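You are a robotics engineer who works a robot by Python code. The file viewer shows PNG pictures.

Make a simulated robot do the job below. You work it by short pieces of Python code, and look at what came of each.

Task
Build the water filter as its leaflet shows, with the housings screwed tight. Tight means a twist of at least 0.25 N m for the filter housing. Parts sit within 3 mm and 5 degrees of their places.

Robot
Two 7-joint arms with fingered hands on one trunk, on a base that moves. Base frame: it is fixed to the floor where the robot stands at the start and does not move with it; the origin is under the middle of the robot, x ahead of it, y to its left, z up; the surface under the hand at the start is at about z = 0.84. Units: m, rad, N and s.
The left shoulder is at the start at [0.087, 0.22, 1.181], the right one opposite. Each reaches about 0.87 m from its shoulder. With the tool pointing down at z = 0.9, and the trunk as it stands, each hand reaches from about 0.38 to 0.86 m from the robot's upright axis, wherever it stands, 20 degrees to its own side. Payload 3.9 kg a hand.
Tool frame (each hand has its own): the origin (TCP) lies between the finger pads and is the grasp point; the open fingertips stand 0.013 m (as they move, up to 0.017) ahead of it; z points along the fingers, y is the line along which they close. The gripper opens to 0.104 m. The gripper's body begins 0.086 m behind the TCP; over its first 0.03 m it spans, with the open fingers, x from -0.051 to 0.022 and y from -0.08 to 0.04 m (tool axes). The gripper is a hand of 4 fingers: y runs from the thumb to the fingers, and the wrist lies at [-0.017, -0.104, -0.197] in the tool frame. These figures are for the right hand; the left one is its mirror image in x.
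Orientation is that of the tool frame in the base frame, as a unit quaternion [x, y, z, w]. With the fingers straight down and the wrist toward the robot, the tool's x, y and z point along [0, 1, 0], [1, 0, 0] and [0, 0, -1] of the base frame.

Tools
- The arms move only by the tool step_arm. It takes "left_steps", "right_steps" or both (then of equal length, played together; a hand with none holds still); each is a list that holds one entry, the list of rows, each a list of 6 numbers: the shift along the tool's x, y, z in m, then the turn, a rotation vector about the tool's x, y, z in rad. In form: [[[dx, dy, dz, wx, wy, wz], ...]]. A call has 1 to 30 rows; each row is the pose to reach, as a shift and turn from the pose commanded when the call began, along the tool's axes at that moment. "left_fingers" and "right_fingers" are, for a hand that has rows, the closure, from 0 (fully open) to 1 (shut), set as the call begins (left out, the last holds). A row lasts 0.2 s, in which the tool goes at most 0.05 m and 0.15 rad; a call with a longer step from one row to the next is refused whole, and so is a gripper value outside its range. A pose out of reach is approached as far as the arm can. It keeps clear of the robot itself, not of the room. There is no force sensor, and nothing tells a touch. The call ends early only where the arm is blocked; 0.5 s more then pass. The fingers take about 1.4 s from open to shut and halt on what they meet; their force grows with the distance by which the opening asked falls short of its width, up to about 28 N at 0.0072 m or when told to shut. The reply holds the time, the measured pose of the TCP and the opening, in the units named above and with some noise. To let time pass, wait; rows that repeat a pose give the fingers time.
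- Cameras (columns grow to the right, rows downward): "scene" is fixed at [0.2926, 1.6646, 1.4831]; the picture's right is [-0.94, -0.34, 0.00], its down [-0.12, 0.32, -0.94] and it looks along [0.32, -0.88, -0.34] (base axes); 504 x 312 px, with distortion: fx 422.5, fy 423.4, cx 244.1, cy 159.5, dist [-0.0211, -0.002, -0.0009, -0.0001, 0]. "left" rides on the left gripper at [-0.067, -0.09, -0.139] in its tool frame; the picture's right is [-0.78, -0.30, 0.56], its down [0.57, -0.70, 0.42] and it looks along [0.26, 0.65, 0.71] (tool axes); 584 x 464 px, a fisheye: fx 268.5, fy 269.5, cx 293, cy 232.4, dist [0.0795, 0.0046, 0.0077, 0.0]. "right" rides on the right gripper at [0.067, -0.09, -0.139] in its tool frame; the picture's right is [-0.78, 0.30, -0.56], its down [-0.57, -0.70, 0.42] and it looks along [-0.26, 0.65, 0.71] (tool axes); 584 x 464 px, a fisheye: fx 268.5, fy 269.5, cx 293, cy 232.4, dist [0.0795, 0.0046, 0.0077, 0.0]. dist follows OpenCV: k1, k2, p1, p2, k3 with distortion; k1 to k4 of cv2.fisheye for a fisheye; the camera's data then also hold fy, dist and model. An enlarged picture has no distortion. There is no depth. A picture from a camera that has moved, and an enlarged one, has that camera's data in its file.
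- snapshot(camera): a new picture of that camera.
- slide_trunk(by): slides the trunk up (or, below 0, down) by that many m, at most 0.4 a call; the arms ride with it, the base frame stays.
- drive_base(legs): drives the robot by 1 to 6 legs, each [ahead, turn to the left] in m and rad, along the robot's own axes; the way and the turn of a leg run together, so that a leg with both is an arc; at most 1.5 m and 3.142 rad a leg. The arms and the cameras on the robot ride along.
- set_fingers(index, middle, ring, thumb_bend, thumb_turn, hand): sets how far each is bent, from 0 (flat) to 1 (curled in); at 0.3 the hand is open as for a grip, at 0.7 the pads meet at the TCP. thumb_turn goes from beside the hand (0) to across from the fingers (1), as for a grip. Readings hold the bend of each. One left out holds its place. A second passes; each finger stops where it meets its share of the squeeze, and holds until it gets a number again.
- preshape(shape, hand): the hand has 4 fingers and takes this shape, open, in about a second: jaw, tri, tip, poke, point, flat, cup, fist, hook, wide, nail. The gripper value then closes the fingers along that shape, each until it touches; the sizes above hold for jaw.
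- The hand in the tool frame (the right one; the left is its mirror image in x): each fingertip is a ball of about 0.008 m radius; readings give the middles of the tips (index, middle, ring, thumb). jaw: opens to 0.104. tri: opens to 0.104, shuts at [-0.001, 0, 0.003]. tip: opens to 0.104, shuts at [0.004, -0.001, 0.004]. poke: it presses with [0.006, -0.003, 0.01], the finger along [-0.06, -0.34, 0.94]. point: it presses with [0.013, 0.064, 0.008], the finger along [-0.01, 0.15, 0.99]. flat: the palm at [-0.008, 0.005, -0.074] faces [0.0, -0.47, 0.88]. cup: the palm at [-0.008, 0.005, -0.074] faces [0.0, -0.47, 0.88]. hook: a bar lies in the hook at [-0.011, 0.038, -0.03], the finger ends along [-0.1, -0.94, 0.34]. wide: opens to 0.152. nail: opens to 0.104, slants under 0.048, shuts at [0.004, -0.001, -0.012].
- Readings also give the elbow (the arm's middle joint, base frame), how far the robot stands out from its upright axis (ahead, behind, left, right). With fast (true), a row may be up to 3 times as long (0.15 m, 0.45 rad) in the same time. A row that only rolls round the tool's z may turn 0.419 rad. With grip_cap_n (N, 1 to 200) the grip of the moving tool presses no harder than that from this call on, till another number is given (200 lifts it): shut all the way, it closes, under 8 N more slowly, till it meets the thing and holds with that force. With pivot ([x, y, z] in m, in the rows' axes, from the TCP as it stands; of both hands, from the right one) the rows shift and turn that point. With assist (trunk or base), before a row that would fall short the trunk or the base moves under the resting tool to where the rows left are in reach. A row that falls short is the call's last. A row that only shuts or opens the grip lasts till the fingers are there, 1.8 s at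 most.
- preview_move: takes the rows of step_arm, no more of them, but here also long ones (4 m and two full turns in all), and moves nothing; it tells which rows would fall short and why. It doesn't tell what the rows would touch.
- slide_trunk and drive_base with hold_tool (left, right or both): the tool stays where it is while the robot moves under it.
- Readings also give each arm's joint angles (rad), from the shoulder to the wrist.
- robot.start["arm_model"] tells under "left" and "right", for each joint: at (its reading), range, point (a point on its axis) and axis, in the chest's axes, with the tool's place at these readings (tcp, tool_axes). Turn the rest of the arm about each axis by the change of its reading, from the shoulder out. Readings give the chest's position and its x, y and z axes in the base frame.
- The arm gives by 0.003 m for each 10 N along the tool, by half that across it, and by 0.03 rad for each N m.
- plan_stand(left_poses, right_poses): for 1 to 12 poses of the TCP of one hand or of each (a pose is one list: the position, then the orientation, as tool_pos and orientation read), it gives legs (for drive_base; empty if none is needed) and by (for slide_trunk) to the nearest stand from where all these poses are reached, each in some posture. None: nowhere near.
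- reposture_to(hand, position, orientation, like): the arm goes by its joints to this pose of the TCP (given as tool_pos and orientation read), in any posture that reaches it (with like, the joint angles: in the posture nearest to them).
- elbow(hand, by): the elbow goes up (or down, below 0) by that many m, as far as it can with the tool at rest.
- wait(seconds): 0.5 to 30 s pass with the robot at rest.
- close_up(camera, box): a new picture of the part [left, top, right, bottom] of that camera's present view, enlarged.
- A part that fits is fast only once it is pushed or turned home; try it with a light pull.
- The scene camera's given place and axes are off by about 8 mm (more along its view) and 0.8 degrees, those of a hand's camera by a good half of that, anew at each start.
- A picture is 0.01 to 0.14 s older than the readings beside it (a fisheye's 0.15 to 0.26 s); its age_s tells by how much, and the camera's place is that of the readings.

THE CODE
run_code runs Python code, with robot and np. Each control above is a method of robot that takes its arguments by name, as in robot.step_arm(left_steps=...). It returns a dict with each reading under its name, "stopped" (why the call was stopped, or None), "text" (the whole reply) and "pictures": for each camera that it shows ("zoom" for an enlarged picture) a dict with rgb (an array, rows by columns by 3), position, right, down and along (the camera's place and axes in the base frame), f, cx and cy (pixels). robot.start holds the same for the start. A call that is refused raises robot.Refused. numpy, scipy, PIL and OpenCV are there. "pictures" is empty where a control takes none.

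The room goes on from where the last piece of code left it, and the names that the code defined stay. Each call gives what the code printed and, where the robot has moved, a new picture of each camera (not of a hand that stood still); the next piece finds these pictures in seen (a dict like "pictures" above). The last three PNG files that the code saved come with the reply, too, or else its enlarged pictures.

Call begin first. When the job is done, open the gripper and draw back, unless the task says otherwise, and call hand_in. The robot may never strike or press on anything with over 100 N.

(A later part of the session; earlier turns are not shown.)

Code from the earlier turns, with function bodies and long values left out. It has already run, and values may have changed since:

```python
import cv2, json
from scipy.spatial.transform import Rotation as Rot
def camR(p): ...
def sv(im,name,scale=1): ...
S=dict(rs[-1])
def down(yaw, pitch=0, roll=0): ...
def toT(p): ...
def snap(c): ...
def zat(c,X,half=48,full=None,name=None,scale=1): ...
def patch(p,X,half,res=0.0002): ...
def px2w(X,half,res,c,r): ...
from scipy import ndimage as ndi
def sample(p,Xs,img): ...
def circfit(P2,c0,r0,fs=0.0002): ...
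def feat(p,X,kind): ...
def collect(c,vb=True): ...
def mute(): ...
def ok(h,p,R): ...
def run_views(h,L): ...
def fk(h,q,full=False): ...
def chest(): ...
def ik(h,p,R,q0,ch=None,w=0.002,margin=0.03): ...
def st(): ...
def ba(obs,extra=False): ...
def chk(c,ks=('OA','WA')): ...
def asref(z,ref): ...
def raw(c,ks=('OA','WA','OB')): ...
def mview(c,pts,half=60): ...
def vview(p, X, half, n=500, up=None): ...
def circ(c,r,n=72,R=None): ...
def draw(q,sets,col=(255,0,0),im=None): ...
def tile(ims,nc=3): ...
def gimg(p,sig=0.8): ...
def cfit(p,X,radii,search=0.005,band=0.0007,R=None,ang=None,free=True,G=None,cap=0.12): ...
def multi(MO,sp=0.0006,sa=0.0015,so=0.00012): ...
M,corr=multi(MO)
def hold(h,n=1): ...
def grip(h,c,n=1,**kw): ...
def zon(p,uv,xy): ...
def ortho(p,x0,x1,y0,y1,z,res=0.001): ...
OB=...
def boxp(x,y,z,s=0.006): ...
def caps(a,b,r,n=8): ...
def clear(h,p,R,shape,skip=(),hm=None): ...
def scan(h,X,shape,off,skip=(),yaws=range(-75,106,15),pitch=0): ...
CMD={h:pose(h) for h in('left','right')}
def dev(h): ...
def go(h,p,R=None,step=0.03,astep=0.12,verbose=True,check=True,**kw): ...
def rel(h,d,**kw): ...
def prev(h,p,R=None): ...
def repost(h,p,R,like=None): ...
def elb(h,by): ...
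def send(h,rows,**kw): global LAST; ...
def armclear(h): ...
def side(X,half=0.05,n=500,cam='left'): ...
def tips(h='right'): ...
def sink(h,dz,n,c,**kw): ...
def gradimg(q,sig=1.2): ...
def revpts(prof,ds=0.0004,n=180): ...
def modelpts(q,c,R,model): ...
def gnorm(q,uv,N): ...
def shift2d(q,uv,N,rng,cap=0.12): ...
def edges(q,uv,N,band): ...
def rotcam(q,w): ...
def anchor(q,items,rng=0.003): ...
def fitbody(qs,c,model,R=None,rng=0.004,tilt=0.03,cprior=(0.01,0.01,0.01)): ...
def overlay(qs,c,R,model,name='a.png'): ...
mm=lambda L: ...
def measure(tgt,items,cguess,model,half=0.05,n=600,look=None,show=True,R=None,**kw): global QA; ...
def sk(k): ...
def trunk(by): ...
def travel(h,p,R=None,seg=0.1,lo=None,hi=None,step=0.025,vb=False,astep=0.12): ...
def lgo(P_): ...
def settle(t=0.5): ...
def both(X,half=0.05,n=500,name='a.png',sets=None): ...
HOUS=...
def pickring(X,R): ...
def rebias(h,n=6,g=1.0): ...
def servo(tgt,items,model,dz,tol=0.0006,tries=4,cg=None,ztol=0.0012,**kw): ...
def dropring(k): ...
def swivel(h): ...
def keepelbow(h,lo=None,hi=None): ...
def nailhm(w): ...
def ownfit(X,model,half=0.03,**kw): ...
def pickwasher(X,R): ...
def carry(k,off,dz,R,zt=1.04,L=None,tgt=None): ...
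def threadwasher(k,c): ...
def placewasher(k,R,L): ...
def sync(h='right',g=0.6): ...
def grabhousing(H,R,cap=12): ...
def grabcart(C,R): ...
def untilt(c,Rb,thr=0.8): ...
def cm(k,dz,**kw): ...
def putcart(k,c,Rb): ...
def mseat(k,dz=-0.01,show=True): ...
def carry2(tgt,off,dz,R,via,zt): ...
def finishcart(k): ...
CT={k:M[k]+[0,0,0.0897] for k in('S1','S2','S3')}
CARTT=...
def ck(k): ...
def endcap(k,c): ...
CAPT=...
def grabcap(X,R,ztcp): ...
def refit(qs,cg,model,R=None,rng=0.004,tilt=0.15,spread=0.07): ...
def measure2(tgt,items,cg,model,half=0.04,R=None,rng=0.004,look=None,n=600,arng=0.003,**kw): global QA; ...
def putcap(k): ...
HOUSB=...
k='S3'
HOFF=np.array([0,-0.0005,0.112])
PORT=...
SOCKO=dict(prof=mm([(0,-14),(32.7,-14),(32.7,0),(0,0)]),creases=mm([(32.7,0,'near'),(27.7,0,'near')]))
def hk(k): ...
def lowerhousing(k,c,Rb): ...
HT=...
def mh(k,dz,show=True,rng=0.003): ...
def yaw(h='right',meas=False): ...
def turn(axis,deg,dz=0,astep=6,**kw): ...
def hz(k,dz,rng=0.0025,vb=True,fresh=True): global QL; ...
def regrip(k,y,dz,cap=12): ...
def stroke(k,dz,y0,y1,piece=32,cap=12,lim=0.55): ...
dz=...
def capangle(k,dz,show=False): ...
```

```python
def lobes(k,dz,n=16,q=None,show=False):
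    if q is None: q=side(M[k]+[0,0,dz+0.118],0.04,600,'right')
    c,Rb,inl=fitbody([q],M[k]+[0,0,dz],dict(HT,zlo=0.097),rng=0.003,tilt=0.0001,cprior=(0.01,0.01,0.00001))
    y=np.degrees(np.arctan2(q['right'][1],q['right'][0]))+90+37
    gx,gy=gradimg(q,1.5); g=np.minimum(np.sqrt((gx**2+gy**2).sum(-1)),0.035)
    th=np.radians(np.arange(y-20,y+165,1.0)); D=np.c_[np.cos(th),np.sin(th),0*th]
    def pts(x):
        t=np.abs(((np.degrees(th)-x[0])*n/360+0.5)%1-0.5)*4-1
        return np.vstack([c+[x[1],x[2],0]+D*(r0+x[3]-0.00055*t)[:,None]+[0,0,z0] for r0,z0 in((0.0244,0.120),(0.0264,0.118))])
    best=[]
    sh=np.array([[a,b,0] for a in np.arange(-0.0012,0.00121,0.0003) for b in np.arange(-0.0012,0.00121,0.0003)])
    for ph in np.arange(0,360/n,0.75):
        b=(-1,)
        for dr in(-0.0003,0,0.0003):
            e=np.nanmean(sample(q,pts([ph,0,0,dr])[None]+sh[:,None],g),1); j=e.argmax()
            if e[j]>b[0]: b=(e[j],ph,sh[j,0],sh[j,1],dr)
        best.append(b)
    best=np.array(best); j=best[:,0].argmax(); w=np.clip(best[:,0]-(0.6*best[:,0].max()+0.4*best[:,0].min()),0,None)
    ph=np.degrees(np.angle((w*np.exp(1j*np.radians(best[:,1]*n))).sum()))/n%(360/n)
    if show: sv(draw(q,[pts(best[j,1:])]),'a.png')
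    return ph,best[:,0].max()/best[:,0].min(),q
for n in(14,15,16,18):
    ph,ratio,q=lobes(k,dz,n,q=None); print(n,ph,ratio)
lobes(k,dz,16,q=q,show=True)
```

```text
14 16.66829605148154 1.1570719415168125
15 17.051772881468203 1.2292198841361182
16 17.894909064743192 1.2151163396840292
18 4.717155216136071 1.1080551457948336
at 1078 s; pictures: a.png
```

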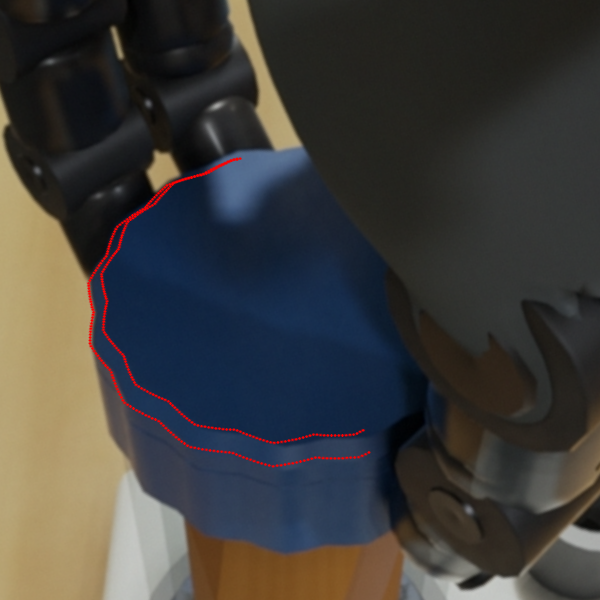

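```python
NL=15
def relphase(k,dz,n=None):
    n=NL if n is None else n
    ph,ratio,q=lobes(k,dz,n); y=np.degrees(np.arctan2(q['right'][1],q['right'][0]))+127
    return round((ph-y-72)%(360/n),1),round(ph,1),round(ratio,2)
print([relphase(k,dz,n) for n in(15,16)])
regrip(k,70,dz); settle()
print([relphase(k,dz,n) for n in(15,16)])
def pieces(k,dz,y1,piece=32,lim=0.55,sliplim=4):
    y0=yaw(); n=int(np.ceil((y0-y1)/piece-0.01)); p0=relphase(k,dz)[0]; per=360/NL
    for i in range(n):
        turn(M[k],(y1-y0)/n,-0.002*(y0-y1)/n/360); dz=hz(k,dz-0.0001,rng=0.0012)
        rp=relphase(k,dz); sl=(rp[0]-p0+per/2)%per-per/2; w=dev('right')[1][2]
        print('   slip',round(sl,1),rp,'tips x',np.array(S['right_fingertips'])[[0,1,3],0])
        if w>lim or np.abs(QL['anch'][0]).max()>2.2 or abs(sl)>sliplim: print('resistance',w); return dz,True
    return dz,False
dz,hit=pieces(k,dz,-55,piece=18)
sv(QL['rgb'],'a.png')
```

```text
[(np.float64(23.3), np.float64(17.1), np.float64(1.23)), (np.float64(22.5), np.float64(17.9), np.float64(1.21))]
yaw 70.0 dev [-0.  -1.5 -0.4] [ 0.11  0.   -0.04] gap 0.07 q [ 0.8  0.8 -0.5  1.1  1.4 -1.2 -0.8]
grip 0.0479 [ 1.2 -0.   0.4]
[(np.float64(10.7), np.float64(9.3), np.float64(1.15)), (np.float64(10.5), np.float64(18.0), np.float64(1.15))]
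yaw 52.1 dev [0.6 0.5 0.3] [0.03 0.23 0.18] gap 0.0475 q [ 0.7  0.9 -0.5  1.3  1.2 -1.1 -0.3]
housing z by ring, by cap (mm) [-6.55 -7.2 ] (array([0.2, 0.7]), np.float64(0.53))
   slip 0.5 (np.float64(11.0), np.float64(16.1), np.float64(1.19)) tips x [ 0.0108 -0.011   0.0001]
yaw 34.3 dev [0.8 0.8 0.3] [-0.11  0.03 -0.16] gap 0.0474 q [ 0.7  0.9 -0.5  1.4  1.  -1.   0.2]
housing z by ring, by cap (mm) [-6.65 -7.25] (array([0. , 0.7]), np.float64(0.5))
   slip 0.4 (np.float64(10.9), np.float64(21.9), np.float64(1.17)) tips x [ 0.0101 -0.011   0.001 ]
yaw 16.4 dev [1.1 0.4 0.4] [ 0.1   0.21 -0.06] gap 0.0476 q [ 0.6  0.8 -0.5  1.5  0.7 -1.1  0.6]
housing z by ring, by cap (mm) [-6.55 -7.3 ] (array([0.2, 0.7]), np.float64(0.49))
   slip 0.6 (np.float64(11.1), np.float64(3.6), np.float64(1.16)) tips x [ 0.0101 -0.011   0.001 ]
yaw -1.4 dev [ 1.   1.  -0.4] [-0.1   0.06 -0.14] gap 0.0475 q [ 0.7  0.8 -0.6  1.4  0.5 -1.3  0.9]
housing z by ring, by cap (mm) [-6.8  -7.45] (array([0.2, 1. ]), np.float64(0.48))
   slip 1.4 (np.float64(11.9), np.float64(10.9), np.float64(1.16)) tips x [ 0.0101 -0.011   0.0003]
yaw -19.3 dev [ 1.3  1.  -0.4] [ 0.25 -0.07 -0.08] gap 0.0473 q [ 0.7  0.7 -0.6  1.4  0.3 -1.4  1.2]
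housing z by ring, by cap (mm) [-6.85 -7.75] (array([0.2, 1. ]), np.float64(0.5))
   slip 0.6 (np.float64(11.1), np.float64(16.9), np.float64(1.21)) tips x [ 0.0101 -0.011   0.0003]
yaw -37.1 dev [ 1.2  1.4 -1.9] [ 0.16 -0.02 -0.03] gap 0.0473 q [ 0.8  0.6 -0.6  1.2  0.3 -1.6  1.4]
housing z by ring, by cap (mm) [-6.95 -7.6 ] (array([0., 1.]), np.float64(0.48))
   slip -0.8 (np.float64(9.7), np.float64(22.3), np.float64(1.23)) tips x [ 0.0101 -0.011   0.0003]
yaw -55.0 dev [ 1.   0.9 -1.8] [ 0.16 -0.04 -0.25] gap 0.0474 q [ 0.9  0.5 -0.6  1.1  0.2 -1.7  1.7]
housing z by ring, by cap (mm) [-7.05 -7.9 ] (array([0., 1.]), np.float64(0.5))
   slip 0.1 (np.float64(10.6), np.float64(4.0), np.float64(1.18)) tips x [ 0.0101 -0.0118  0.0011]
at 1096 s; pictures: scene, a.png
```

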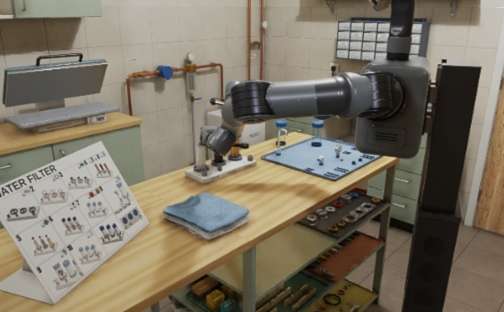

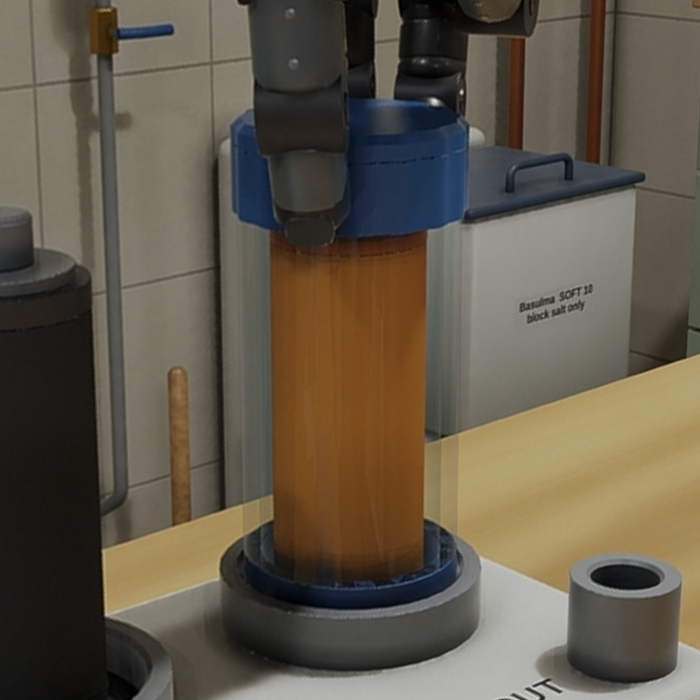

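```python
NL=16
def pieces(k,dz,y1,piece=14,lim=0.55,sliplim=3.5):
    y0=yaw(); n=int(np.ceil((y0-y1)/piece-0.01)); p0=relphase(k,dz)[0]; per=360/NL
    import io,contextlib
    for i in range(n):
        with contextlib.redirect_stdout(io.StringIO()) as o: turn(M[k],(y1-y0)/n,-0.002*(y0-y1)/n/360)
        if 'STOP' in o.getvalue() or 'NOTE' in o.getvalue(): print(o.getvalue()); return dz,True
        dz=hz(k,dz-0.0001,rng=0.0012,vb=False)
        rp=relphase(k,dz); sl=(rp[0]-p0+per/2)%per-per/2; e,w=dev('right')
        print('yaw %.0f z %.2f slip %.1f give %.2f'%(yaw(),dz*1000,sl,w[2]),'dev',e.round(1),'anch',QL['anch'][0],'tips x',(np.array(S['right_fingertips'])[[0,1,3],0]*1000).round(1))
        if w[2]>lim or np.abs(QL['anch'][0]).max()>2.2 or abs(sl)>sliplim: print('resistance'); return dz,True
    return dz,False
for j in range(4):
    regrip(k,70,dz); settle()
    dz,hit=pieces(k,dz,-55)
    if hit: break
sv(QL['rgb'],'a.png')
```

```text
yaw 70.0 dev [1.1 1.2 0.5] [ 0.12 -0.23  0.17] gap 0.0718 q [ 0.8  0.8 -0.5  1.1  1.4 -1.2 -0.8]
grip 0.0476 [-0.1  3.1 -0.2]
yaw 56 z -8.00 slip 0.2 give 0.31 dev [-0.1  3.2 -0.1] anch [0.2 0.5] tips x [ 10.6 -11.5  -0.4]
yaw 42 z -8.10 slip -0.2 give 0.24 dev [ 0.5  2.9 -0. ] anch [0.2 1. ] tips x [ 10.6 -11.5   1. ]
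yaw 28 z -7.95 slip -1.2 give -0.05 dev [0.8 0.9 0.1] anch [0.2 0.7] tips x [ 10.6 -11.5   1. ]
yaw 14 z -7.90 slip -1.7 give -0.03 dev [1.  1.1 0.1] anch [0.2 0.7] tips x [ 10.6 -11.5   1. ]
yaw 1 z -8.15 slip -1.4 give -0.15 dev [1.2 1.2 0.1] anch [0.2 1. ] tips x [ 10.6 -11.5  -0.4]
yaw -13 z -8.10 slip -0.2 give 0.32 dev [ 1.   1.5 -0.4] anch [0.2 0.7] tips x [ 10.6 -11.5  -0.4]
yaw -27 z -8.15 slip -1.0 give -0.02 dev [ 1.4  0.  -1.2] anch [0.2 0.7] tips x [ 10.6 -11.5   0.5]
yaw -41 z -8.35 slip -1.3 give 0.02 dev [ 1.7 -0.3 -1.2] anch [0.2 1. ] tips x [ 10.6 -11.5   2. ]
yaw -55 z -8.45 slip -0.8 give -0.14 dev [ 2.2  0.2 -0.6] anch [0.2 1. ] tips x [ 10.6 -11.5  -0.2]
yaw 70.0 dev [-0.1  0.4 -0.1] [ 0.24 -0.34 -0.04] gap 0.0704 q [ 0.8  0.8 -0.5  1.1  1.5 -1.2 -0.8]
grip 0.0484 [-0.9 -0.7 -0.6]
yaw 56 z -8.40 slip 0.1 give 0.41 dev [-1.2 -0.4 -0.7] anch [-1.  -0.2] tips x [  9.4 -12.   -0.9]
yaw 42 z -8.50 slip -1.0 give -0.17 dev [-0.8 -0.3 -0.3] anch [-1.  0.] tips x [  9.4 -10.8   0.9]
yaw 28 z -8.50 slip -0.6 give 0.11 dev [-0.9  1.  -1.1] anch [-0.7  0. ] tips x [  9.4 -10.5  -0.7]
yaw 14 z -8.55 slip 0.3 give 0.13 dev [-0.5  1.2 -1. ] anch [-1.  0.] tips x [  9.4 -10.6  -0.7]
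yaw 1 z -8.90 slip -1.1 give -0.06 dev [-0.7  1.3 -1.2] anch [ 0.  -0.5] tips x [  9.4 -10.6  -0.7]
yaw -13 z -8.75 slip -0.6 give 0.17 dev [-0.3  1.3 -1.1] anch [ 0.  -0.5] tips x [  9.4 -10.6   1.4]
yaw -27 z -8.75 slip -0.7 give -0.02 dev [ 0.5 -0.6 -0.4] anch [ 0.2 -0.5] tips x [  9.4 -10.6   0.3]
yaw -41 z -9.05 slip -0.9 give 0.15 dev [ 0.7 -0.7 -0.5] anch [ 0.  -0.5] tips x [  9.4 -10.6  -0.8]
yaw -55 z -9.15 slip -0.1 give -0.02 dev [ 0.7 -0.7 -0.6] anch [ 0.  -0.2] tips x [  9.4 -10.6   0. ]
yaw 70.0 dev [ 0.4  0.1 -1. ] [ 0.12 -0.23  0.07] gap 0.0694 q [ 0.9  0.8 -0.5  1.1  1.5 -1.2 -0.8]
grip 0.0485 [ 0.3 -0.2 -0.6]
yaw 56 z -9.35 slip 0.4 give 0.26 dev [ 0.3  0.4 -0.7] anch [ 0.  -0.5] tips x [ 10.7 -10.6   0. ]
yaw 42 z -9.30 slip -0.6 give -0.08 dev [ 0.6  0.7 -0.5] anch [ 0.2 -0.5] tips x [ 10.7 -10.6   0. ]
yaw 28 z -9.35 slip -0.8 give -0.05 dev [-0.4 -0.1  0.2] anch [ 0.  -0.5] tips x [ 10.7 -10.6   0. ]
yaw 14 z -9.30 slip -1.1 give 0.13 dev [0.  0.2 0.3] anch [ 0.2 -0.5] tips x [ 10.7 -10.5   0. ]
yaw 1 z -9.40 slip -0.2 give 0.10 dev [ 0.9  2.  -1.1] anch [ 0.2 -0.5] tips x [ 10.7 -10.5  -0.6]
yaw -13 z -9.35 slip -0.3 give -0.19 dev [ 1.2  1.9 -1. ] anch [ 0.  -0.2] tips x [ 10.7 -10.5   0.6]
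yaw -27 z -9.45 slip 1.3 give 0.24 dev [ 0.3  1.8 -0.7] anch [ 0.  -0.2] tips x [ 10.7 -10.5  -1. ]
yaw -41 z -9.60 slip 2.0 give 0.27 dev [2.  0.7 0.2] anch [ 0.7 -0.5] tips x [ 10.7 -10.5  -2.2]
yaw -55 z -9.55 slip 5.2 give 0.67 dev [2.6 0.5 0.3] anch [ 0.7 -0.5] tips x [ 10.7 -10.5  -1.5]
resistance
at 1160 s; pictures: scene, a.png
```

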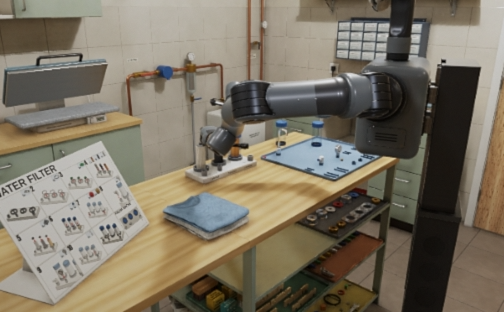

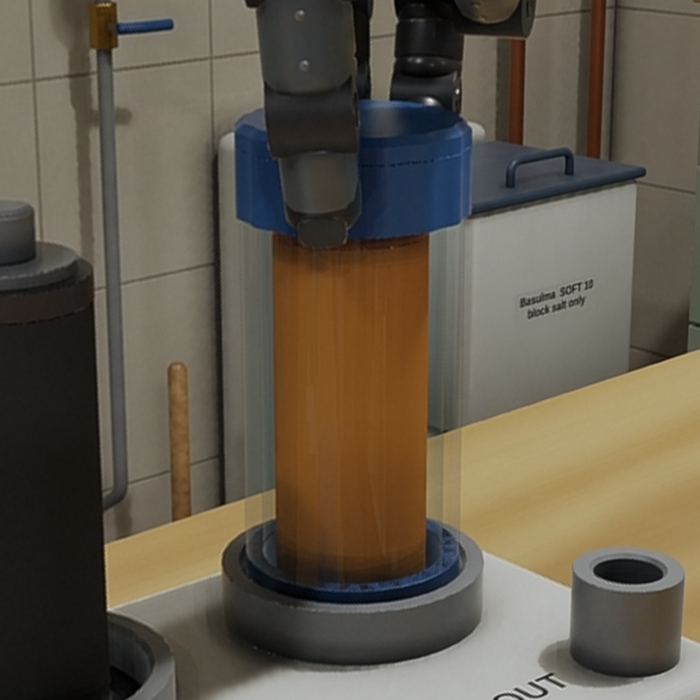

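```python
def manicheck(cams=('left',),keys=('IN','G','OUT','S1','S3')):
    settle()
    for c in cams:
        full=snap(c); out=[]
        for k_ in keys:
            z=zat(c,M[k_],48,full)
            if z is None: continue
            q=vview(z,M[k_],0.04 if k_[0]=='S' else 0.022,400); q=anchor(q,[(M[k_],PORT[k_] if k_ in PORT else SOCKO)],0.006); out.append((k_,q['anch'][0].tolist(),float(q['anch'][1])))
        print(c,out)
manicheck(); print(dev('right'))
```

```text
left [('IN', [0.1, -0.1], 0.62), ('G', [0.3, -0.1], 0.57), ('OUT', [0.7, -0.6], 0.72), ('S1', [0.4, 0.2], 0.44), ('S3', [0.8, -0.2], 0.4)]
(array([1.3517, 0.9609, 0.4444]), array([ 0.124 , -0.4561,  0.674 ]))
at 1160 s; pictures: scene, 2773_zoom.png, 2774_zoom.png, 2775_zoom.png
```

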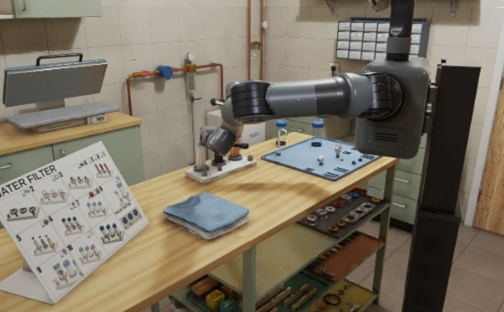

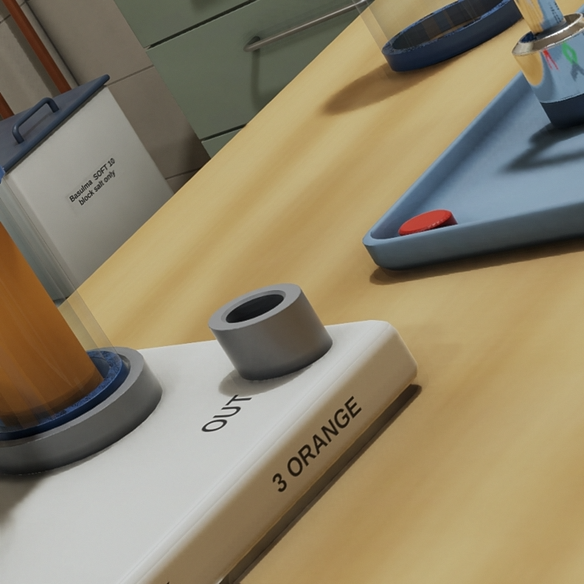

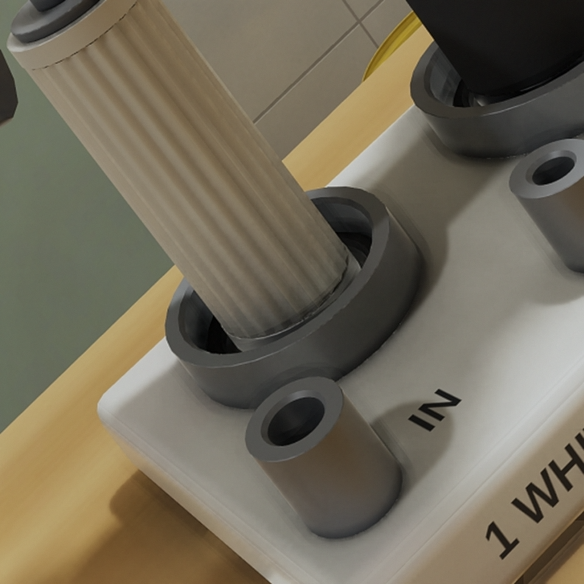

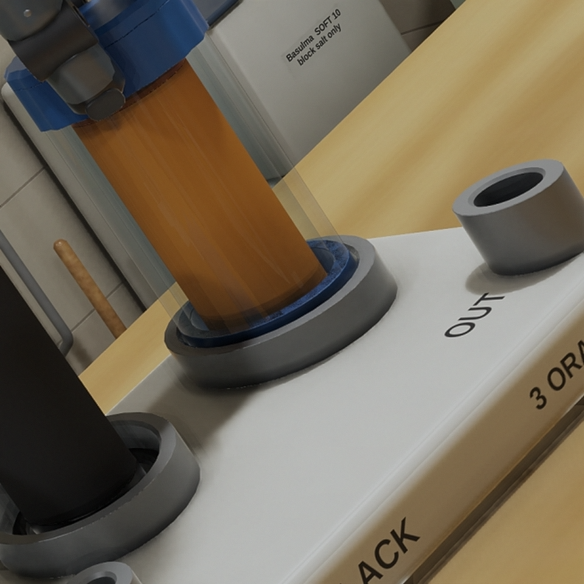

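```python
import io,contextlib
def quiet(f,*a,**kw):
    with contextlib.redirect_stdout(io.StringIO()) as o: r=f(*a,**kw)
    if 'STOP' in o.getvalue() or 'NOTE' in o.getvalue(): print(o.getvalue())
    return r
def camyawdev():
    p=snap('right'); Rn=CMD['right'][1]@RCAM; return np.degrees(Rot.from_matrix(p['R0']@Rn.T).as_rotvec()[2])
_p=robot.start['pictures']['right']; RCAM=Rot.from_quat(robot.start['right_orientation']).as_matrix().T@camR(_p)
def tighten(k,dz,target=0.85,nmax=9,stepdeg=4,base=0.0):
    settle(); r0=relphase(k,dz); per=22.5; gs=[]; last=r0[1]; tot=0
    print('start give %.2f %.2f'%(dev('right')[1][2],camyawdev()),r0)
    for i in range(nmax):
        quiet(turn,M[k],-stepdeg,0,astep=2); z_=hz(k,dz,rng=0.0012,vb=False); rp=relphase(k,dz)
        g=(dev('right')[1][2]+camyawdev())/2-base; gs.append(g); d=(rp[1]-last+per/2)%per-per/2; tot+=d; last=rp[1]
        print('yaw %.0f z %.2f cap turned %.1f give %.2f %.2f -> %.2f Nm'%(yaw(),z_*1000,-tot,dev('right')[1][2],camyawdev(),np.radians(g)/0.03),'dev',dev('right')[0].round(1),'anch',QL['anch'][0])
        if len(gs)>1 and np.mean(gs[-2:])>target or g>target+0.35 or np.abs(QL['anch'][0]).max()>2.5: break
regrip(k,40,dz,cap=20)
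tighten(k,dz); manicheck(); mute()
```

```text
yaw 40.0 dev [-0.1 -0.4  0.9] [ 0.31 -0.19 -0.08] gap 0.0709 q [ 0.7  0.9 -0.6  1.4  1.1 -1.   0. ]
grip 0.0471 [-0.1 -0.8  0.4]
start give -0.24 -0.23 (np.float64(16.6), np.float64(17.9), np.float64(1.12))
yaw 36 z -9.75 cap turned -0.0 give 0.48 0.38 -> 0.25 Nm dev [0.7 2.1 0.2] anch [-0.5  0. ]
yaw 32 z -9.80 cap turned 3.1 give 0.74 0.77 -> 0.44 Nm dev [0.6 2.2 0.1] anch [-0.5 -0.2]
yaw 28 z -9.75 cap turned 7.2 give 0.93 0.95 -> 0.55 Nm dev [ 1.  2. -0.] anch [-0.5  0. ]
yaw 24 z -9.75 cap turned 12.0 give 0.96 0.87 -> 0.53 Nm dev [ 1.  2. -0.] anch [-0.5  0. ]
left [('IN', [-0.4, 0.3], 0.66), ('G', [-0.7, 0.2], 0.62), ('OUT', [-0.7, 0.0], 0.73), ('S1', [-0.4, 0.4], 0.42), ('S3', [-0.6, 0.0], 0.41)]
at 1173 s; pictures: scene, right, m.png
```

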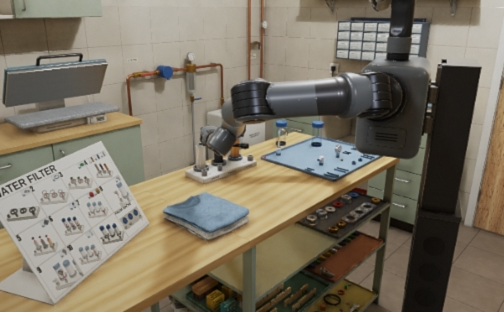

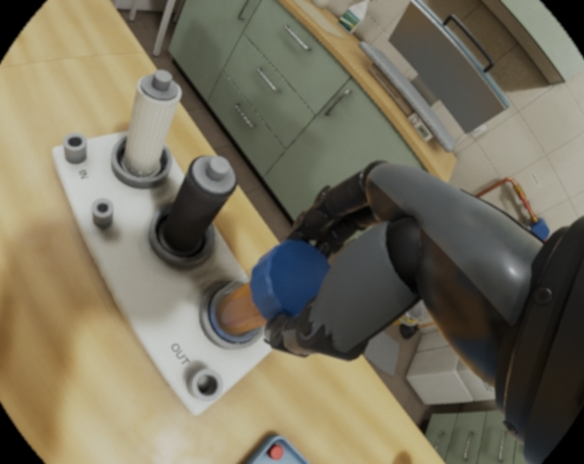

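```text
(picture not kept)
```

```python
quiet(turn,M[k],2,0); grip('right',0.33,2); rel('right',[0,0,0.05],step=0.012); hz(k,dz)
OB[k]=[(M[k][0],M[k][1],0.033,0.8813),(M[k][0],M[k][1],0.028,0.992)]
rel('right',[0,0,0.04],step=0.02); grip('right',0.3,grip_cap_n=12)
H=np.array([0.732,-0.0735,0.964]); R=down(0)
travel('right',[0.74,0.2,1.08],down(10)); travel('right',H+[0,0,0.09],R); go('right',H+[0,0,0.03],R); sync()
c,q=ownfit(H,HOUS,0.045,rng=0.004); assert np.linalg.norm(c-H)<0.003
grabhousing((H+c)/2,R); rel('right',[0,0,0.02],step=0.006); rel('right',[0,0,0.15],step=0.02); OB.pop('H2')
LH2=([0.68,0.76,1.02],down(-26,40)); lgo(LH2)
k='S2'; R=down(45)
carry2(M[k],HOFF,0.112,R,[[0.73,0.25,1.135]],1.135)
def mh0(k): return measure(CT[k],[(CT[k],dict(CARTT,zlo=-0.06)),(CT[k]+[0,0,0.003],CAPT)],M[k]+[0,0,0.112],HOUSB,half=0.105,n=700,look=M[k]+[0,0,0.14],rng=0.005)
c,Rb=mh0(k)
```

```text
right cmd [0.838  0.3995 1.0337] dev mm [-1.1  0.1 -0.2] deg [ 0.03 -0.25 -0.07] elbow z 1.1793
housing z by ring, by cap (mm) [-9.05 -9.65] (array([-0.5, -0.2]), np.float64(0.46))
right cmd [0.838  0.3995 1.0737] dev mm [-1.7  0.3 -0. ] deg [-0.01 -0.36 -0.07] elbow z 1.1958
right cmd [0.74 0.2  1.08] dev [0.1 0.2 0.6] [-0.16 -0.05  0.01] q [ 0.   1.1  0.2  2.   0.9 -1.4  0.4] elbow z 1.1446 gap 0.0743
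right cmd [ 0.732  -0.0735  1.054 ] dev [-0.7 -1.4 -2.5] [ 0.07 -0.32  0.09] q [-0.1  1.1  0.5  1.4  1.1 -1.2 -0.1] elbow z 1.1631 gap 0.0743
right cmd [ 0.732  -0.0735  0.994 ] dev mm [-2.8 -1.5 -1.7] deg [ 0.   -0.41  0.09] elbow z 1.143
own cam [ 0.7289 -0.0729  0.964 ] [np.float64(0.31)]
Traceback (most recent call last):
  File "code116", line 7, in <module>
    c,q=ownfit(H,HOUS,0.045,rng=0.004); assert np.linalg.norm(c-H)<0.003
                                               ^^^^^^^^^^^^^^^^^^^^^^^^^
AssertionError
at 1188 s; pictures: scene, right, 2838_zoom.png, 2859_zoom.png
```

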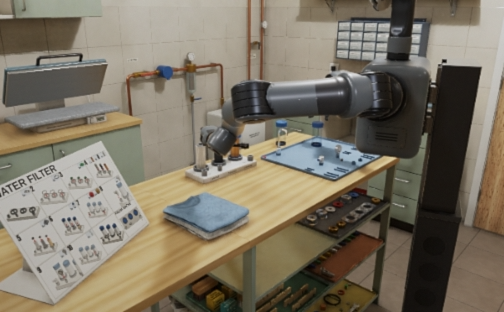

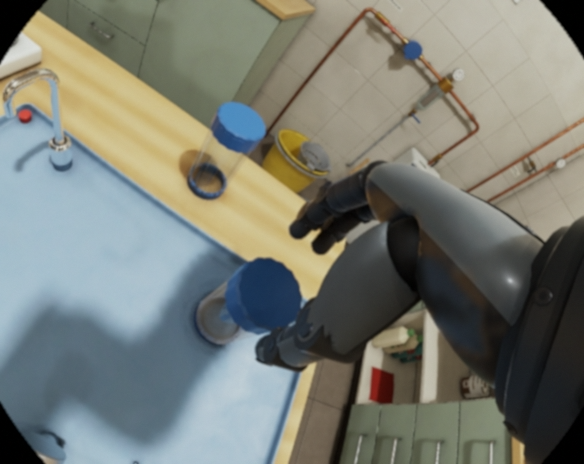

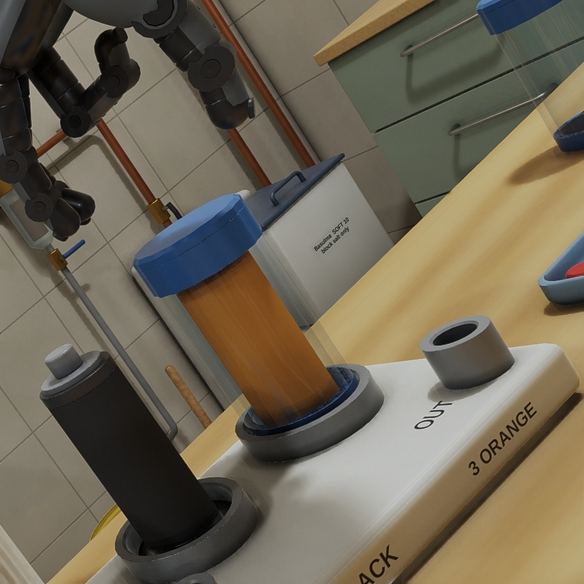

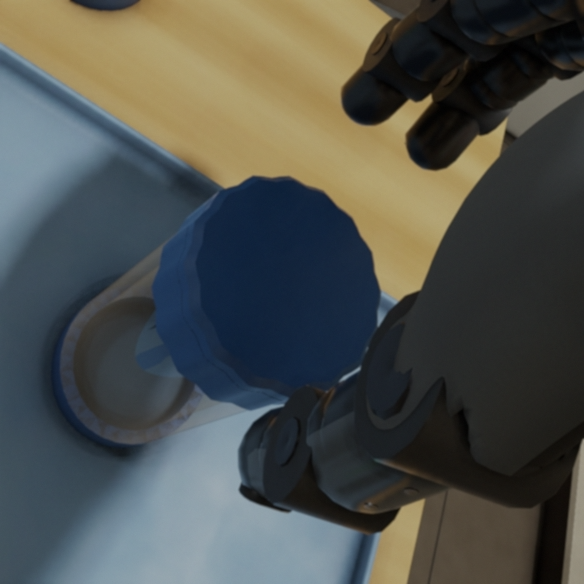

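```python
grabhousing(np.array([0.7298,-0.0731,0.964]),R); rel('right',[0,0,0.02],step=0.006); rel('right',[0,0,0.15],step=0.02); OB.pop('H2')
LH2=([0.68,0.76,1.02],down(-26,40)); lgo(LH2)
k='S2'; R=down(45)
carry2(M[k],HOFF,0.112,R,[[0.73,0.25,1.135]],1.135)
def mh0(k): return measure(CT[k],[(CT[k],dict(CARTT,zlo=-0.06)),(CT[k]+[0,0,0.003],CAPT)],M[k]+[0,0,0.112],HOUSB,half=0.105,n=700,look=M[k]+[0,0,0.14],rng=0.005)
c,Rb=mh0(k)
```

```text
right cmd [ 0.7293 -0.0726  0.956 ] dev mm [0.4 0.8 0.5] deg [ 0.07 -0.32  0.24] elbow z 1.1344
0.0484 [[0.0094, 0.0322, 0.0041], [-0.0111, 0.032, 0.0042], [-0.0299, -0.0068, -0.0597], [-0.0002, -0.0339, 0.0028]] (array([0.4304, 0.6083, 0.1   ]), array([ 0.066 , -0.3174,  0.2444]))
right cmd [ 0.7293 -0.0726  0.976 ] dev mm [0.6 0.1 1.4] deg [ 0.07 -0.32  0.24] elbow z 1.1387
right cmd [ 0.7293 -0.0726  1.126 ] dev mm [1.4 1.  2. ] deg [ 0.07 -0.32  0.24] elbow z 1.1944
right cmd [0.7298 0.1693 1.1327] dev mm [0.9 3.6 2. ] deg [-0.11  0.03  0.05] elbow z 1.1776
right cmd [0.73  0.25  1.135] dev [2.1 2.4 1.7] [-0.25 -0.07  0.26] q [ 0.2  1.2  0.2  1.9  1.4 -1.4 -0.1] elbow z 1.1798 gap 0.0483
right cmd [0.8046 0.4131 1.135 ] dev mm [2.5 2.8 3.4] deg [-0.25 -0.07  0.1 ] elbow z 1.192
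right cmd [0.8419 0.4946 1.135 ] dev [2.9 1.2 1.3] [-0.25 -0.07  0.26] q [ 1.   0.7 -0.5  1.3  1.  -1.3  0. ] elbow z 1.2117 gap 0.0481
right cmd [0.8419 0.4946 1.1053] dev mm [1.6 1.3 2.1] deg [-0.25 -0.07  0.1 ] elbow z 1.1989
(0.2443, 'S3') (np.float64(48.182334582341674), np.float64(0.14630375367240564))
offset mm [-1.53 -0.68 22.34] tilt deg [0.7 0.3] inl [0.35 0.23] [(array([-0.6, -0.3]), np.float64(0.48)), (array([-0.4,  0.4]), np.float64(0.34))]
at 1208 s; pictures: scene, right, left, a.png
```

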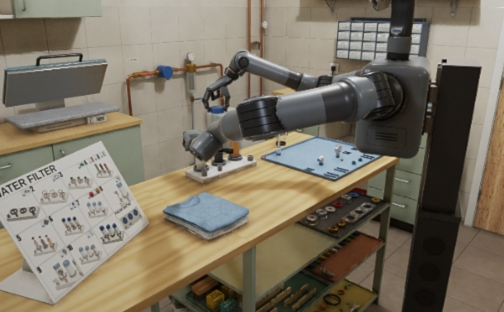

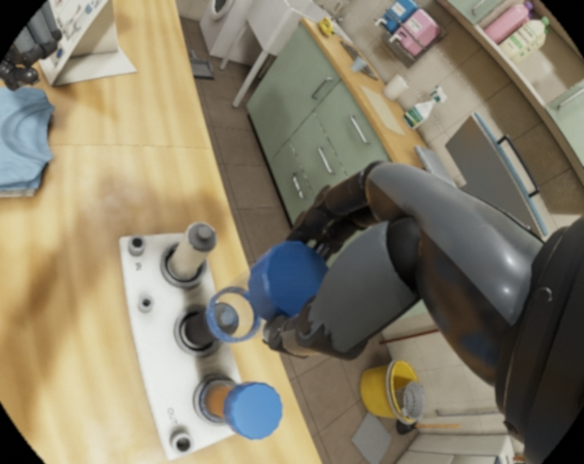

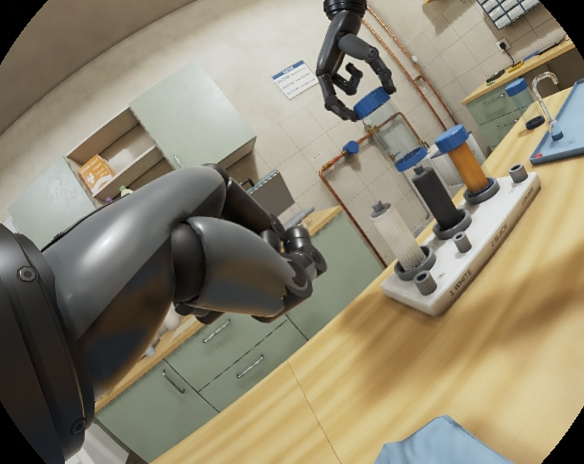

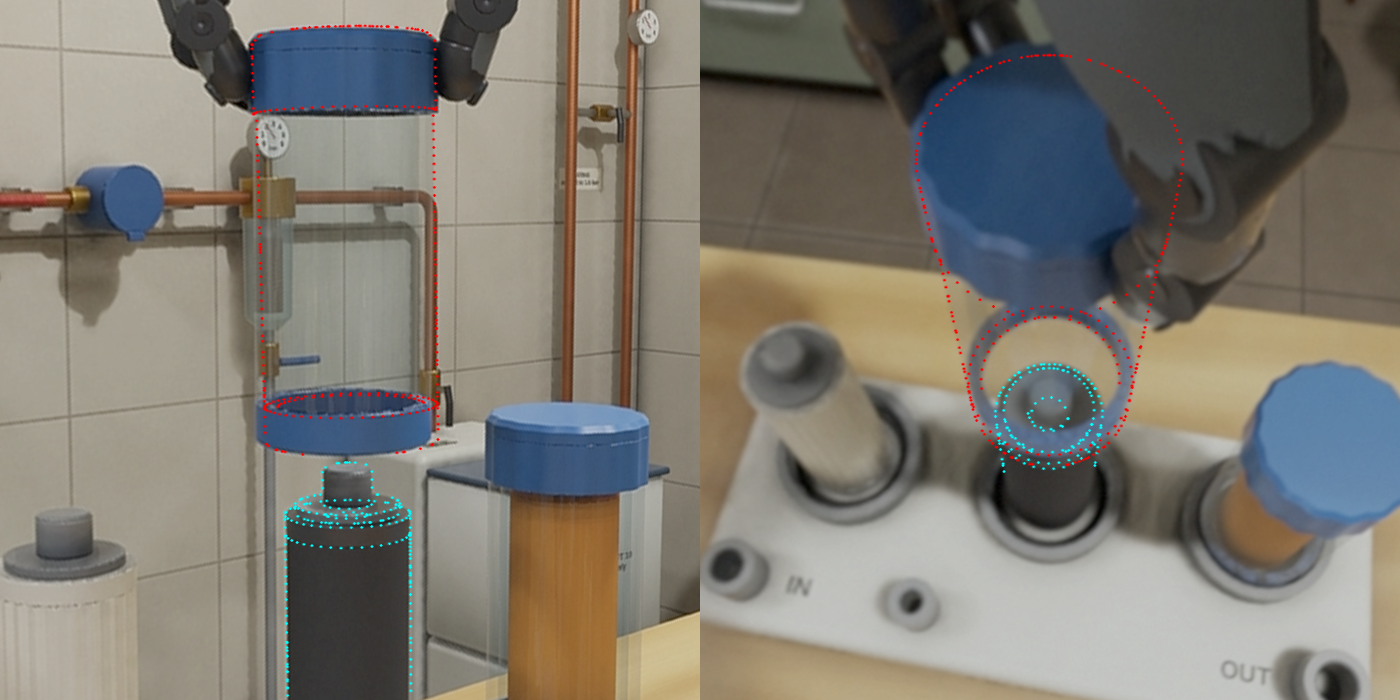

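```python
_mp=modelpts
def modelpts(q,c,R,model):
    Pb,N=_mp(q,c,R,model)
    if 'excl' in model:
        kx=(Pb[:,2]<model['excl'][0])|(Pb[:,2]>model['excl'][1]); Pb,N=Pb[kx],N[kx]
    return Pb,N
HOUSB=dict(prof=mm([(22,12),(22,0),(25.5,0),(26,0.5),(26,98),(27,98),(27,118),(25,120),(0,120)]),creases=mm([(26,12,'near'),(26,12,'far'),(27,98,'near')]),excl=(0.0125,0.0975))
def blue(q):
    q=dict(q); a=q['rgb'].astype(float); b=np.clip((a[...,2]-a[...,0])/(a.sum(2)/3+15),-0.05,0.6)
    b=ndi.gaussian_filter(b*1.5,1.2)[...,None]*np.array([1,0,0]); q['G']=(np.gradient(b,axis=1),np.gradient(b,axis=0)); return q
def mhb(tgt,items,cg,fresh=True,half=0.1,look=None,R=None,rng=0.004):
    global QA
    if fresh:
        settle(); QA=[anchor(side(look,half,700,c_),items) for c_ in('left','right')]
    c,Rb,inl=fitbody([blue(q) for q in QA],cg,HOUSB,R=R,rng=rng,tilt=0.03)
    print('offset mm',((c-tgt)*1000).round(2),'tilt',np.degrees(Rb[:2,2]).round(1),inl,[q['anch'] for q in QA]); overlay(QA,c,Rb,HOUSB); return c,Rb
c,Rb=mhb(CT[k],None,M[k]+[0,0,0.112],fresh=False)
```

```text
offset mm [ 1.83 -0.21 22.21] tilt [-0.3 -0.2] [np.float64(0.65), np.float64(0.17)] [(array([-0.6, -0.3]), np.float64(0.48)), (array([-0.4,  0.4]), np.float64(0.34))]
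at 1208 s; pictures: a.png
```

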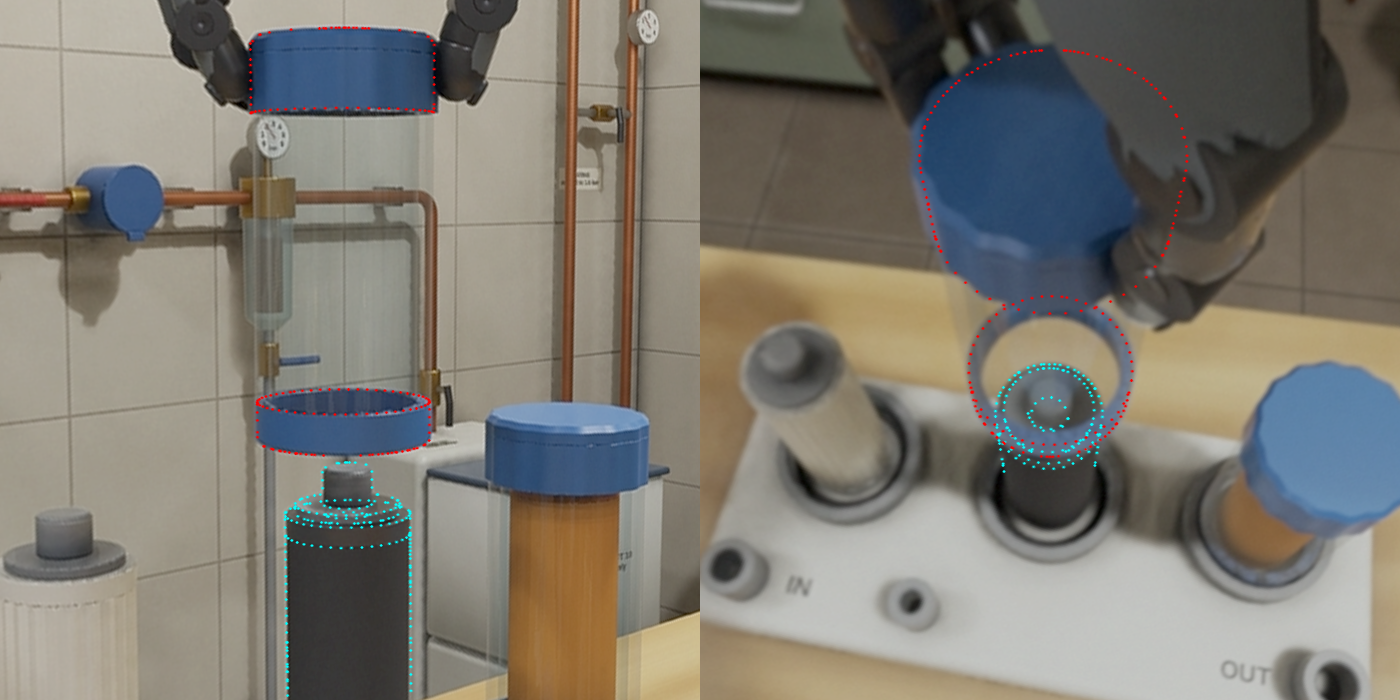

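```python
import inspect
itC=[(CT[k],dict(CARTT,zlo=-0.06,zhi=-0.003))]
c,Rb=mhb(CT[k],itC,c,look=M[k]+[0,0,0.145],R=Rb)
print(c,Rb.round(3))
```

```text
offset mm [ 2.39  0.22 21.88] tilt [-0.1  0.4] [np.float64(0.6), np.float64(0.19)] [(array([-0.6, -0.9]), np.float64(0.59)), (array([ 0. , -0.4]), np.float64(0.56))]
[0.8439 0.4945 0.9929] [[ 1.    -0.    -0.002]
 [ 0.     1.     0.007]
 [ 0.002 -0.007  1.   ]]
at 1208 s; pictures: scene, a.png
```

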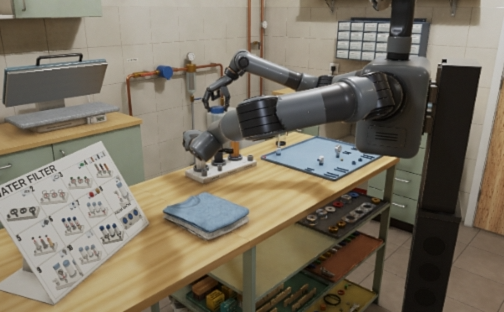

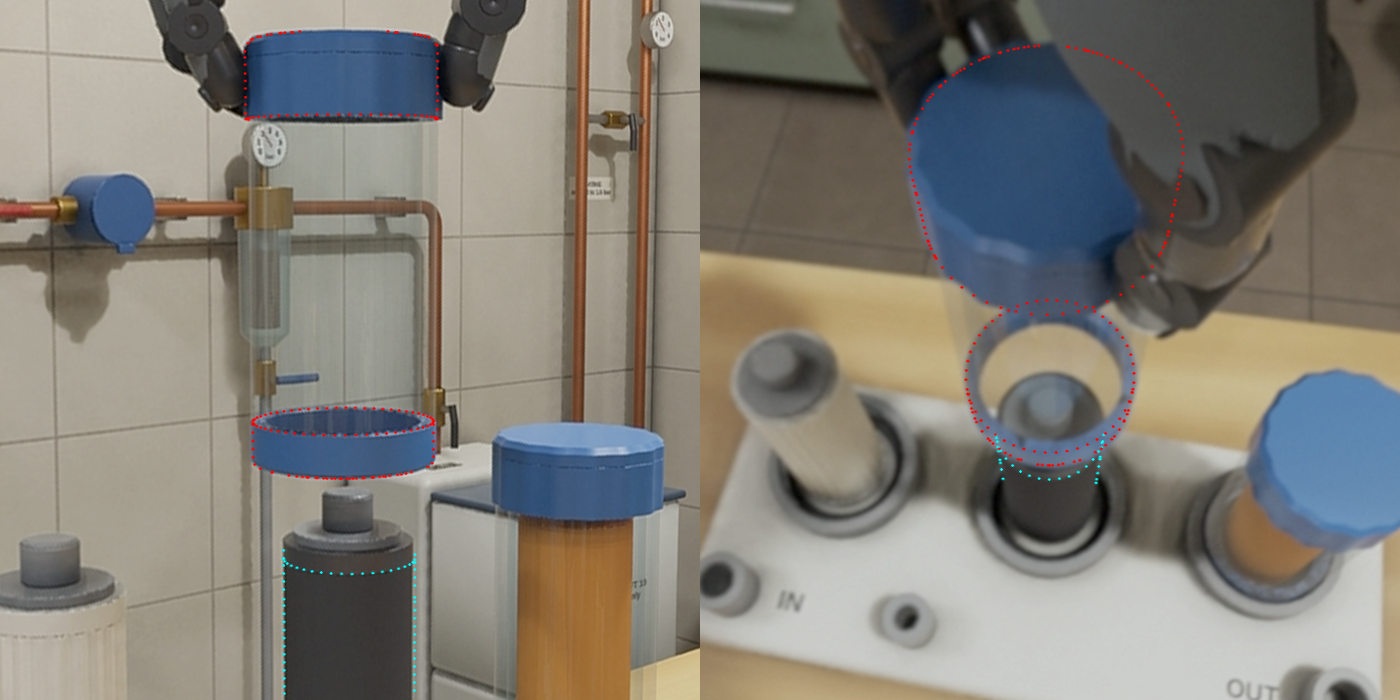

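```python
rel('right',[-0.0018,-0.0001,-0.016],step=0.006)
c,Rb=mhb(CT[k],itC,CT[k]+[0,0,0.006],look=M[k]+[0,0,0.135],R=Rb)
```

```text
right cmd [0.841  0.4953 1.0906] dev mm [0.1 1.2 1.1] deg [-0.25 -0.07  0.1 ] elbow z 1.187
offset mm [-1.5   2.11  5.48] tilt [-0.6  0.4] [np.float64(0.59), np.float64(0.19)] [(array([-0.6, -0.9]), np.float64(0.55)), (array([-1.4, -2.8]), np.float64(0.47))]
at 1210 s; pictures: scene, right, a.png
```

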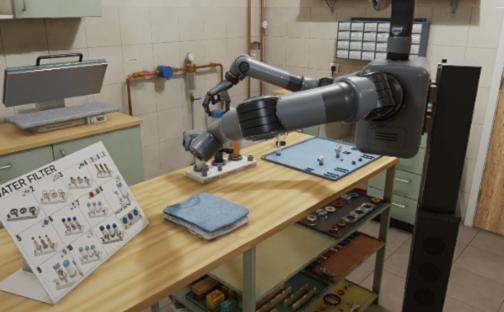

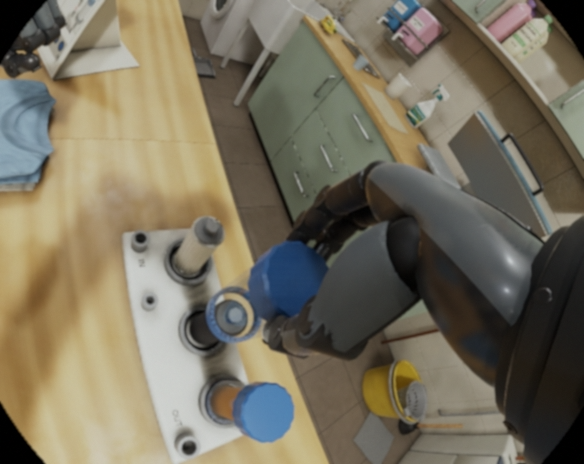

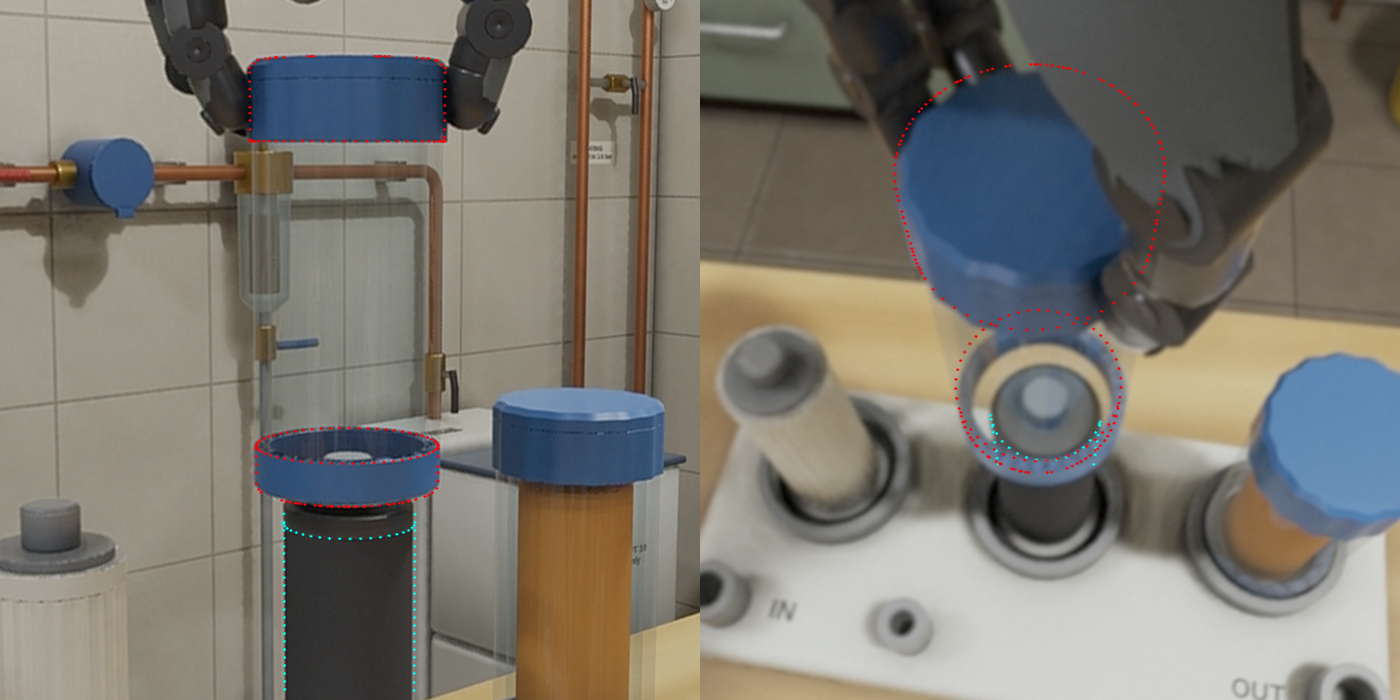

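```python
settle()
ql=anchor(side(M[k]+[0,0,0.135],0.1,700,'left'),itC)
qr=anchor(side(M[k]+[0,0,0.135],0.1,700,'right'),[(M['G'],PORT['G']),(M['S2'],SOCKO),(M['S1'],SOCKO)])
QA=[ql,qr]
c,Rb=mhb(CT[k],itC,CT[k]+[0,0,0.006],fresh=False,R=Rb)
```

```text
offset mm [-1.15  1.81  5.55] tilt [-0.3  0.5] [np.float64(0.54), np.float64(0.23)] [(array([-0.6, -0.9]), np.float64(0.58)), (array([-1.3,  0. ]), np.float64(0.52))]
at 1210 s; pictures: scene, a.png
```

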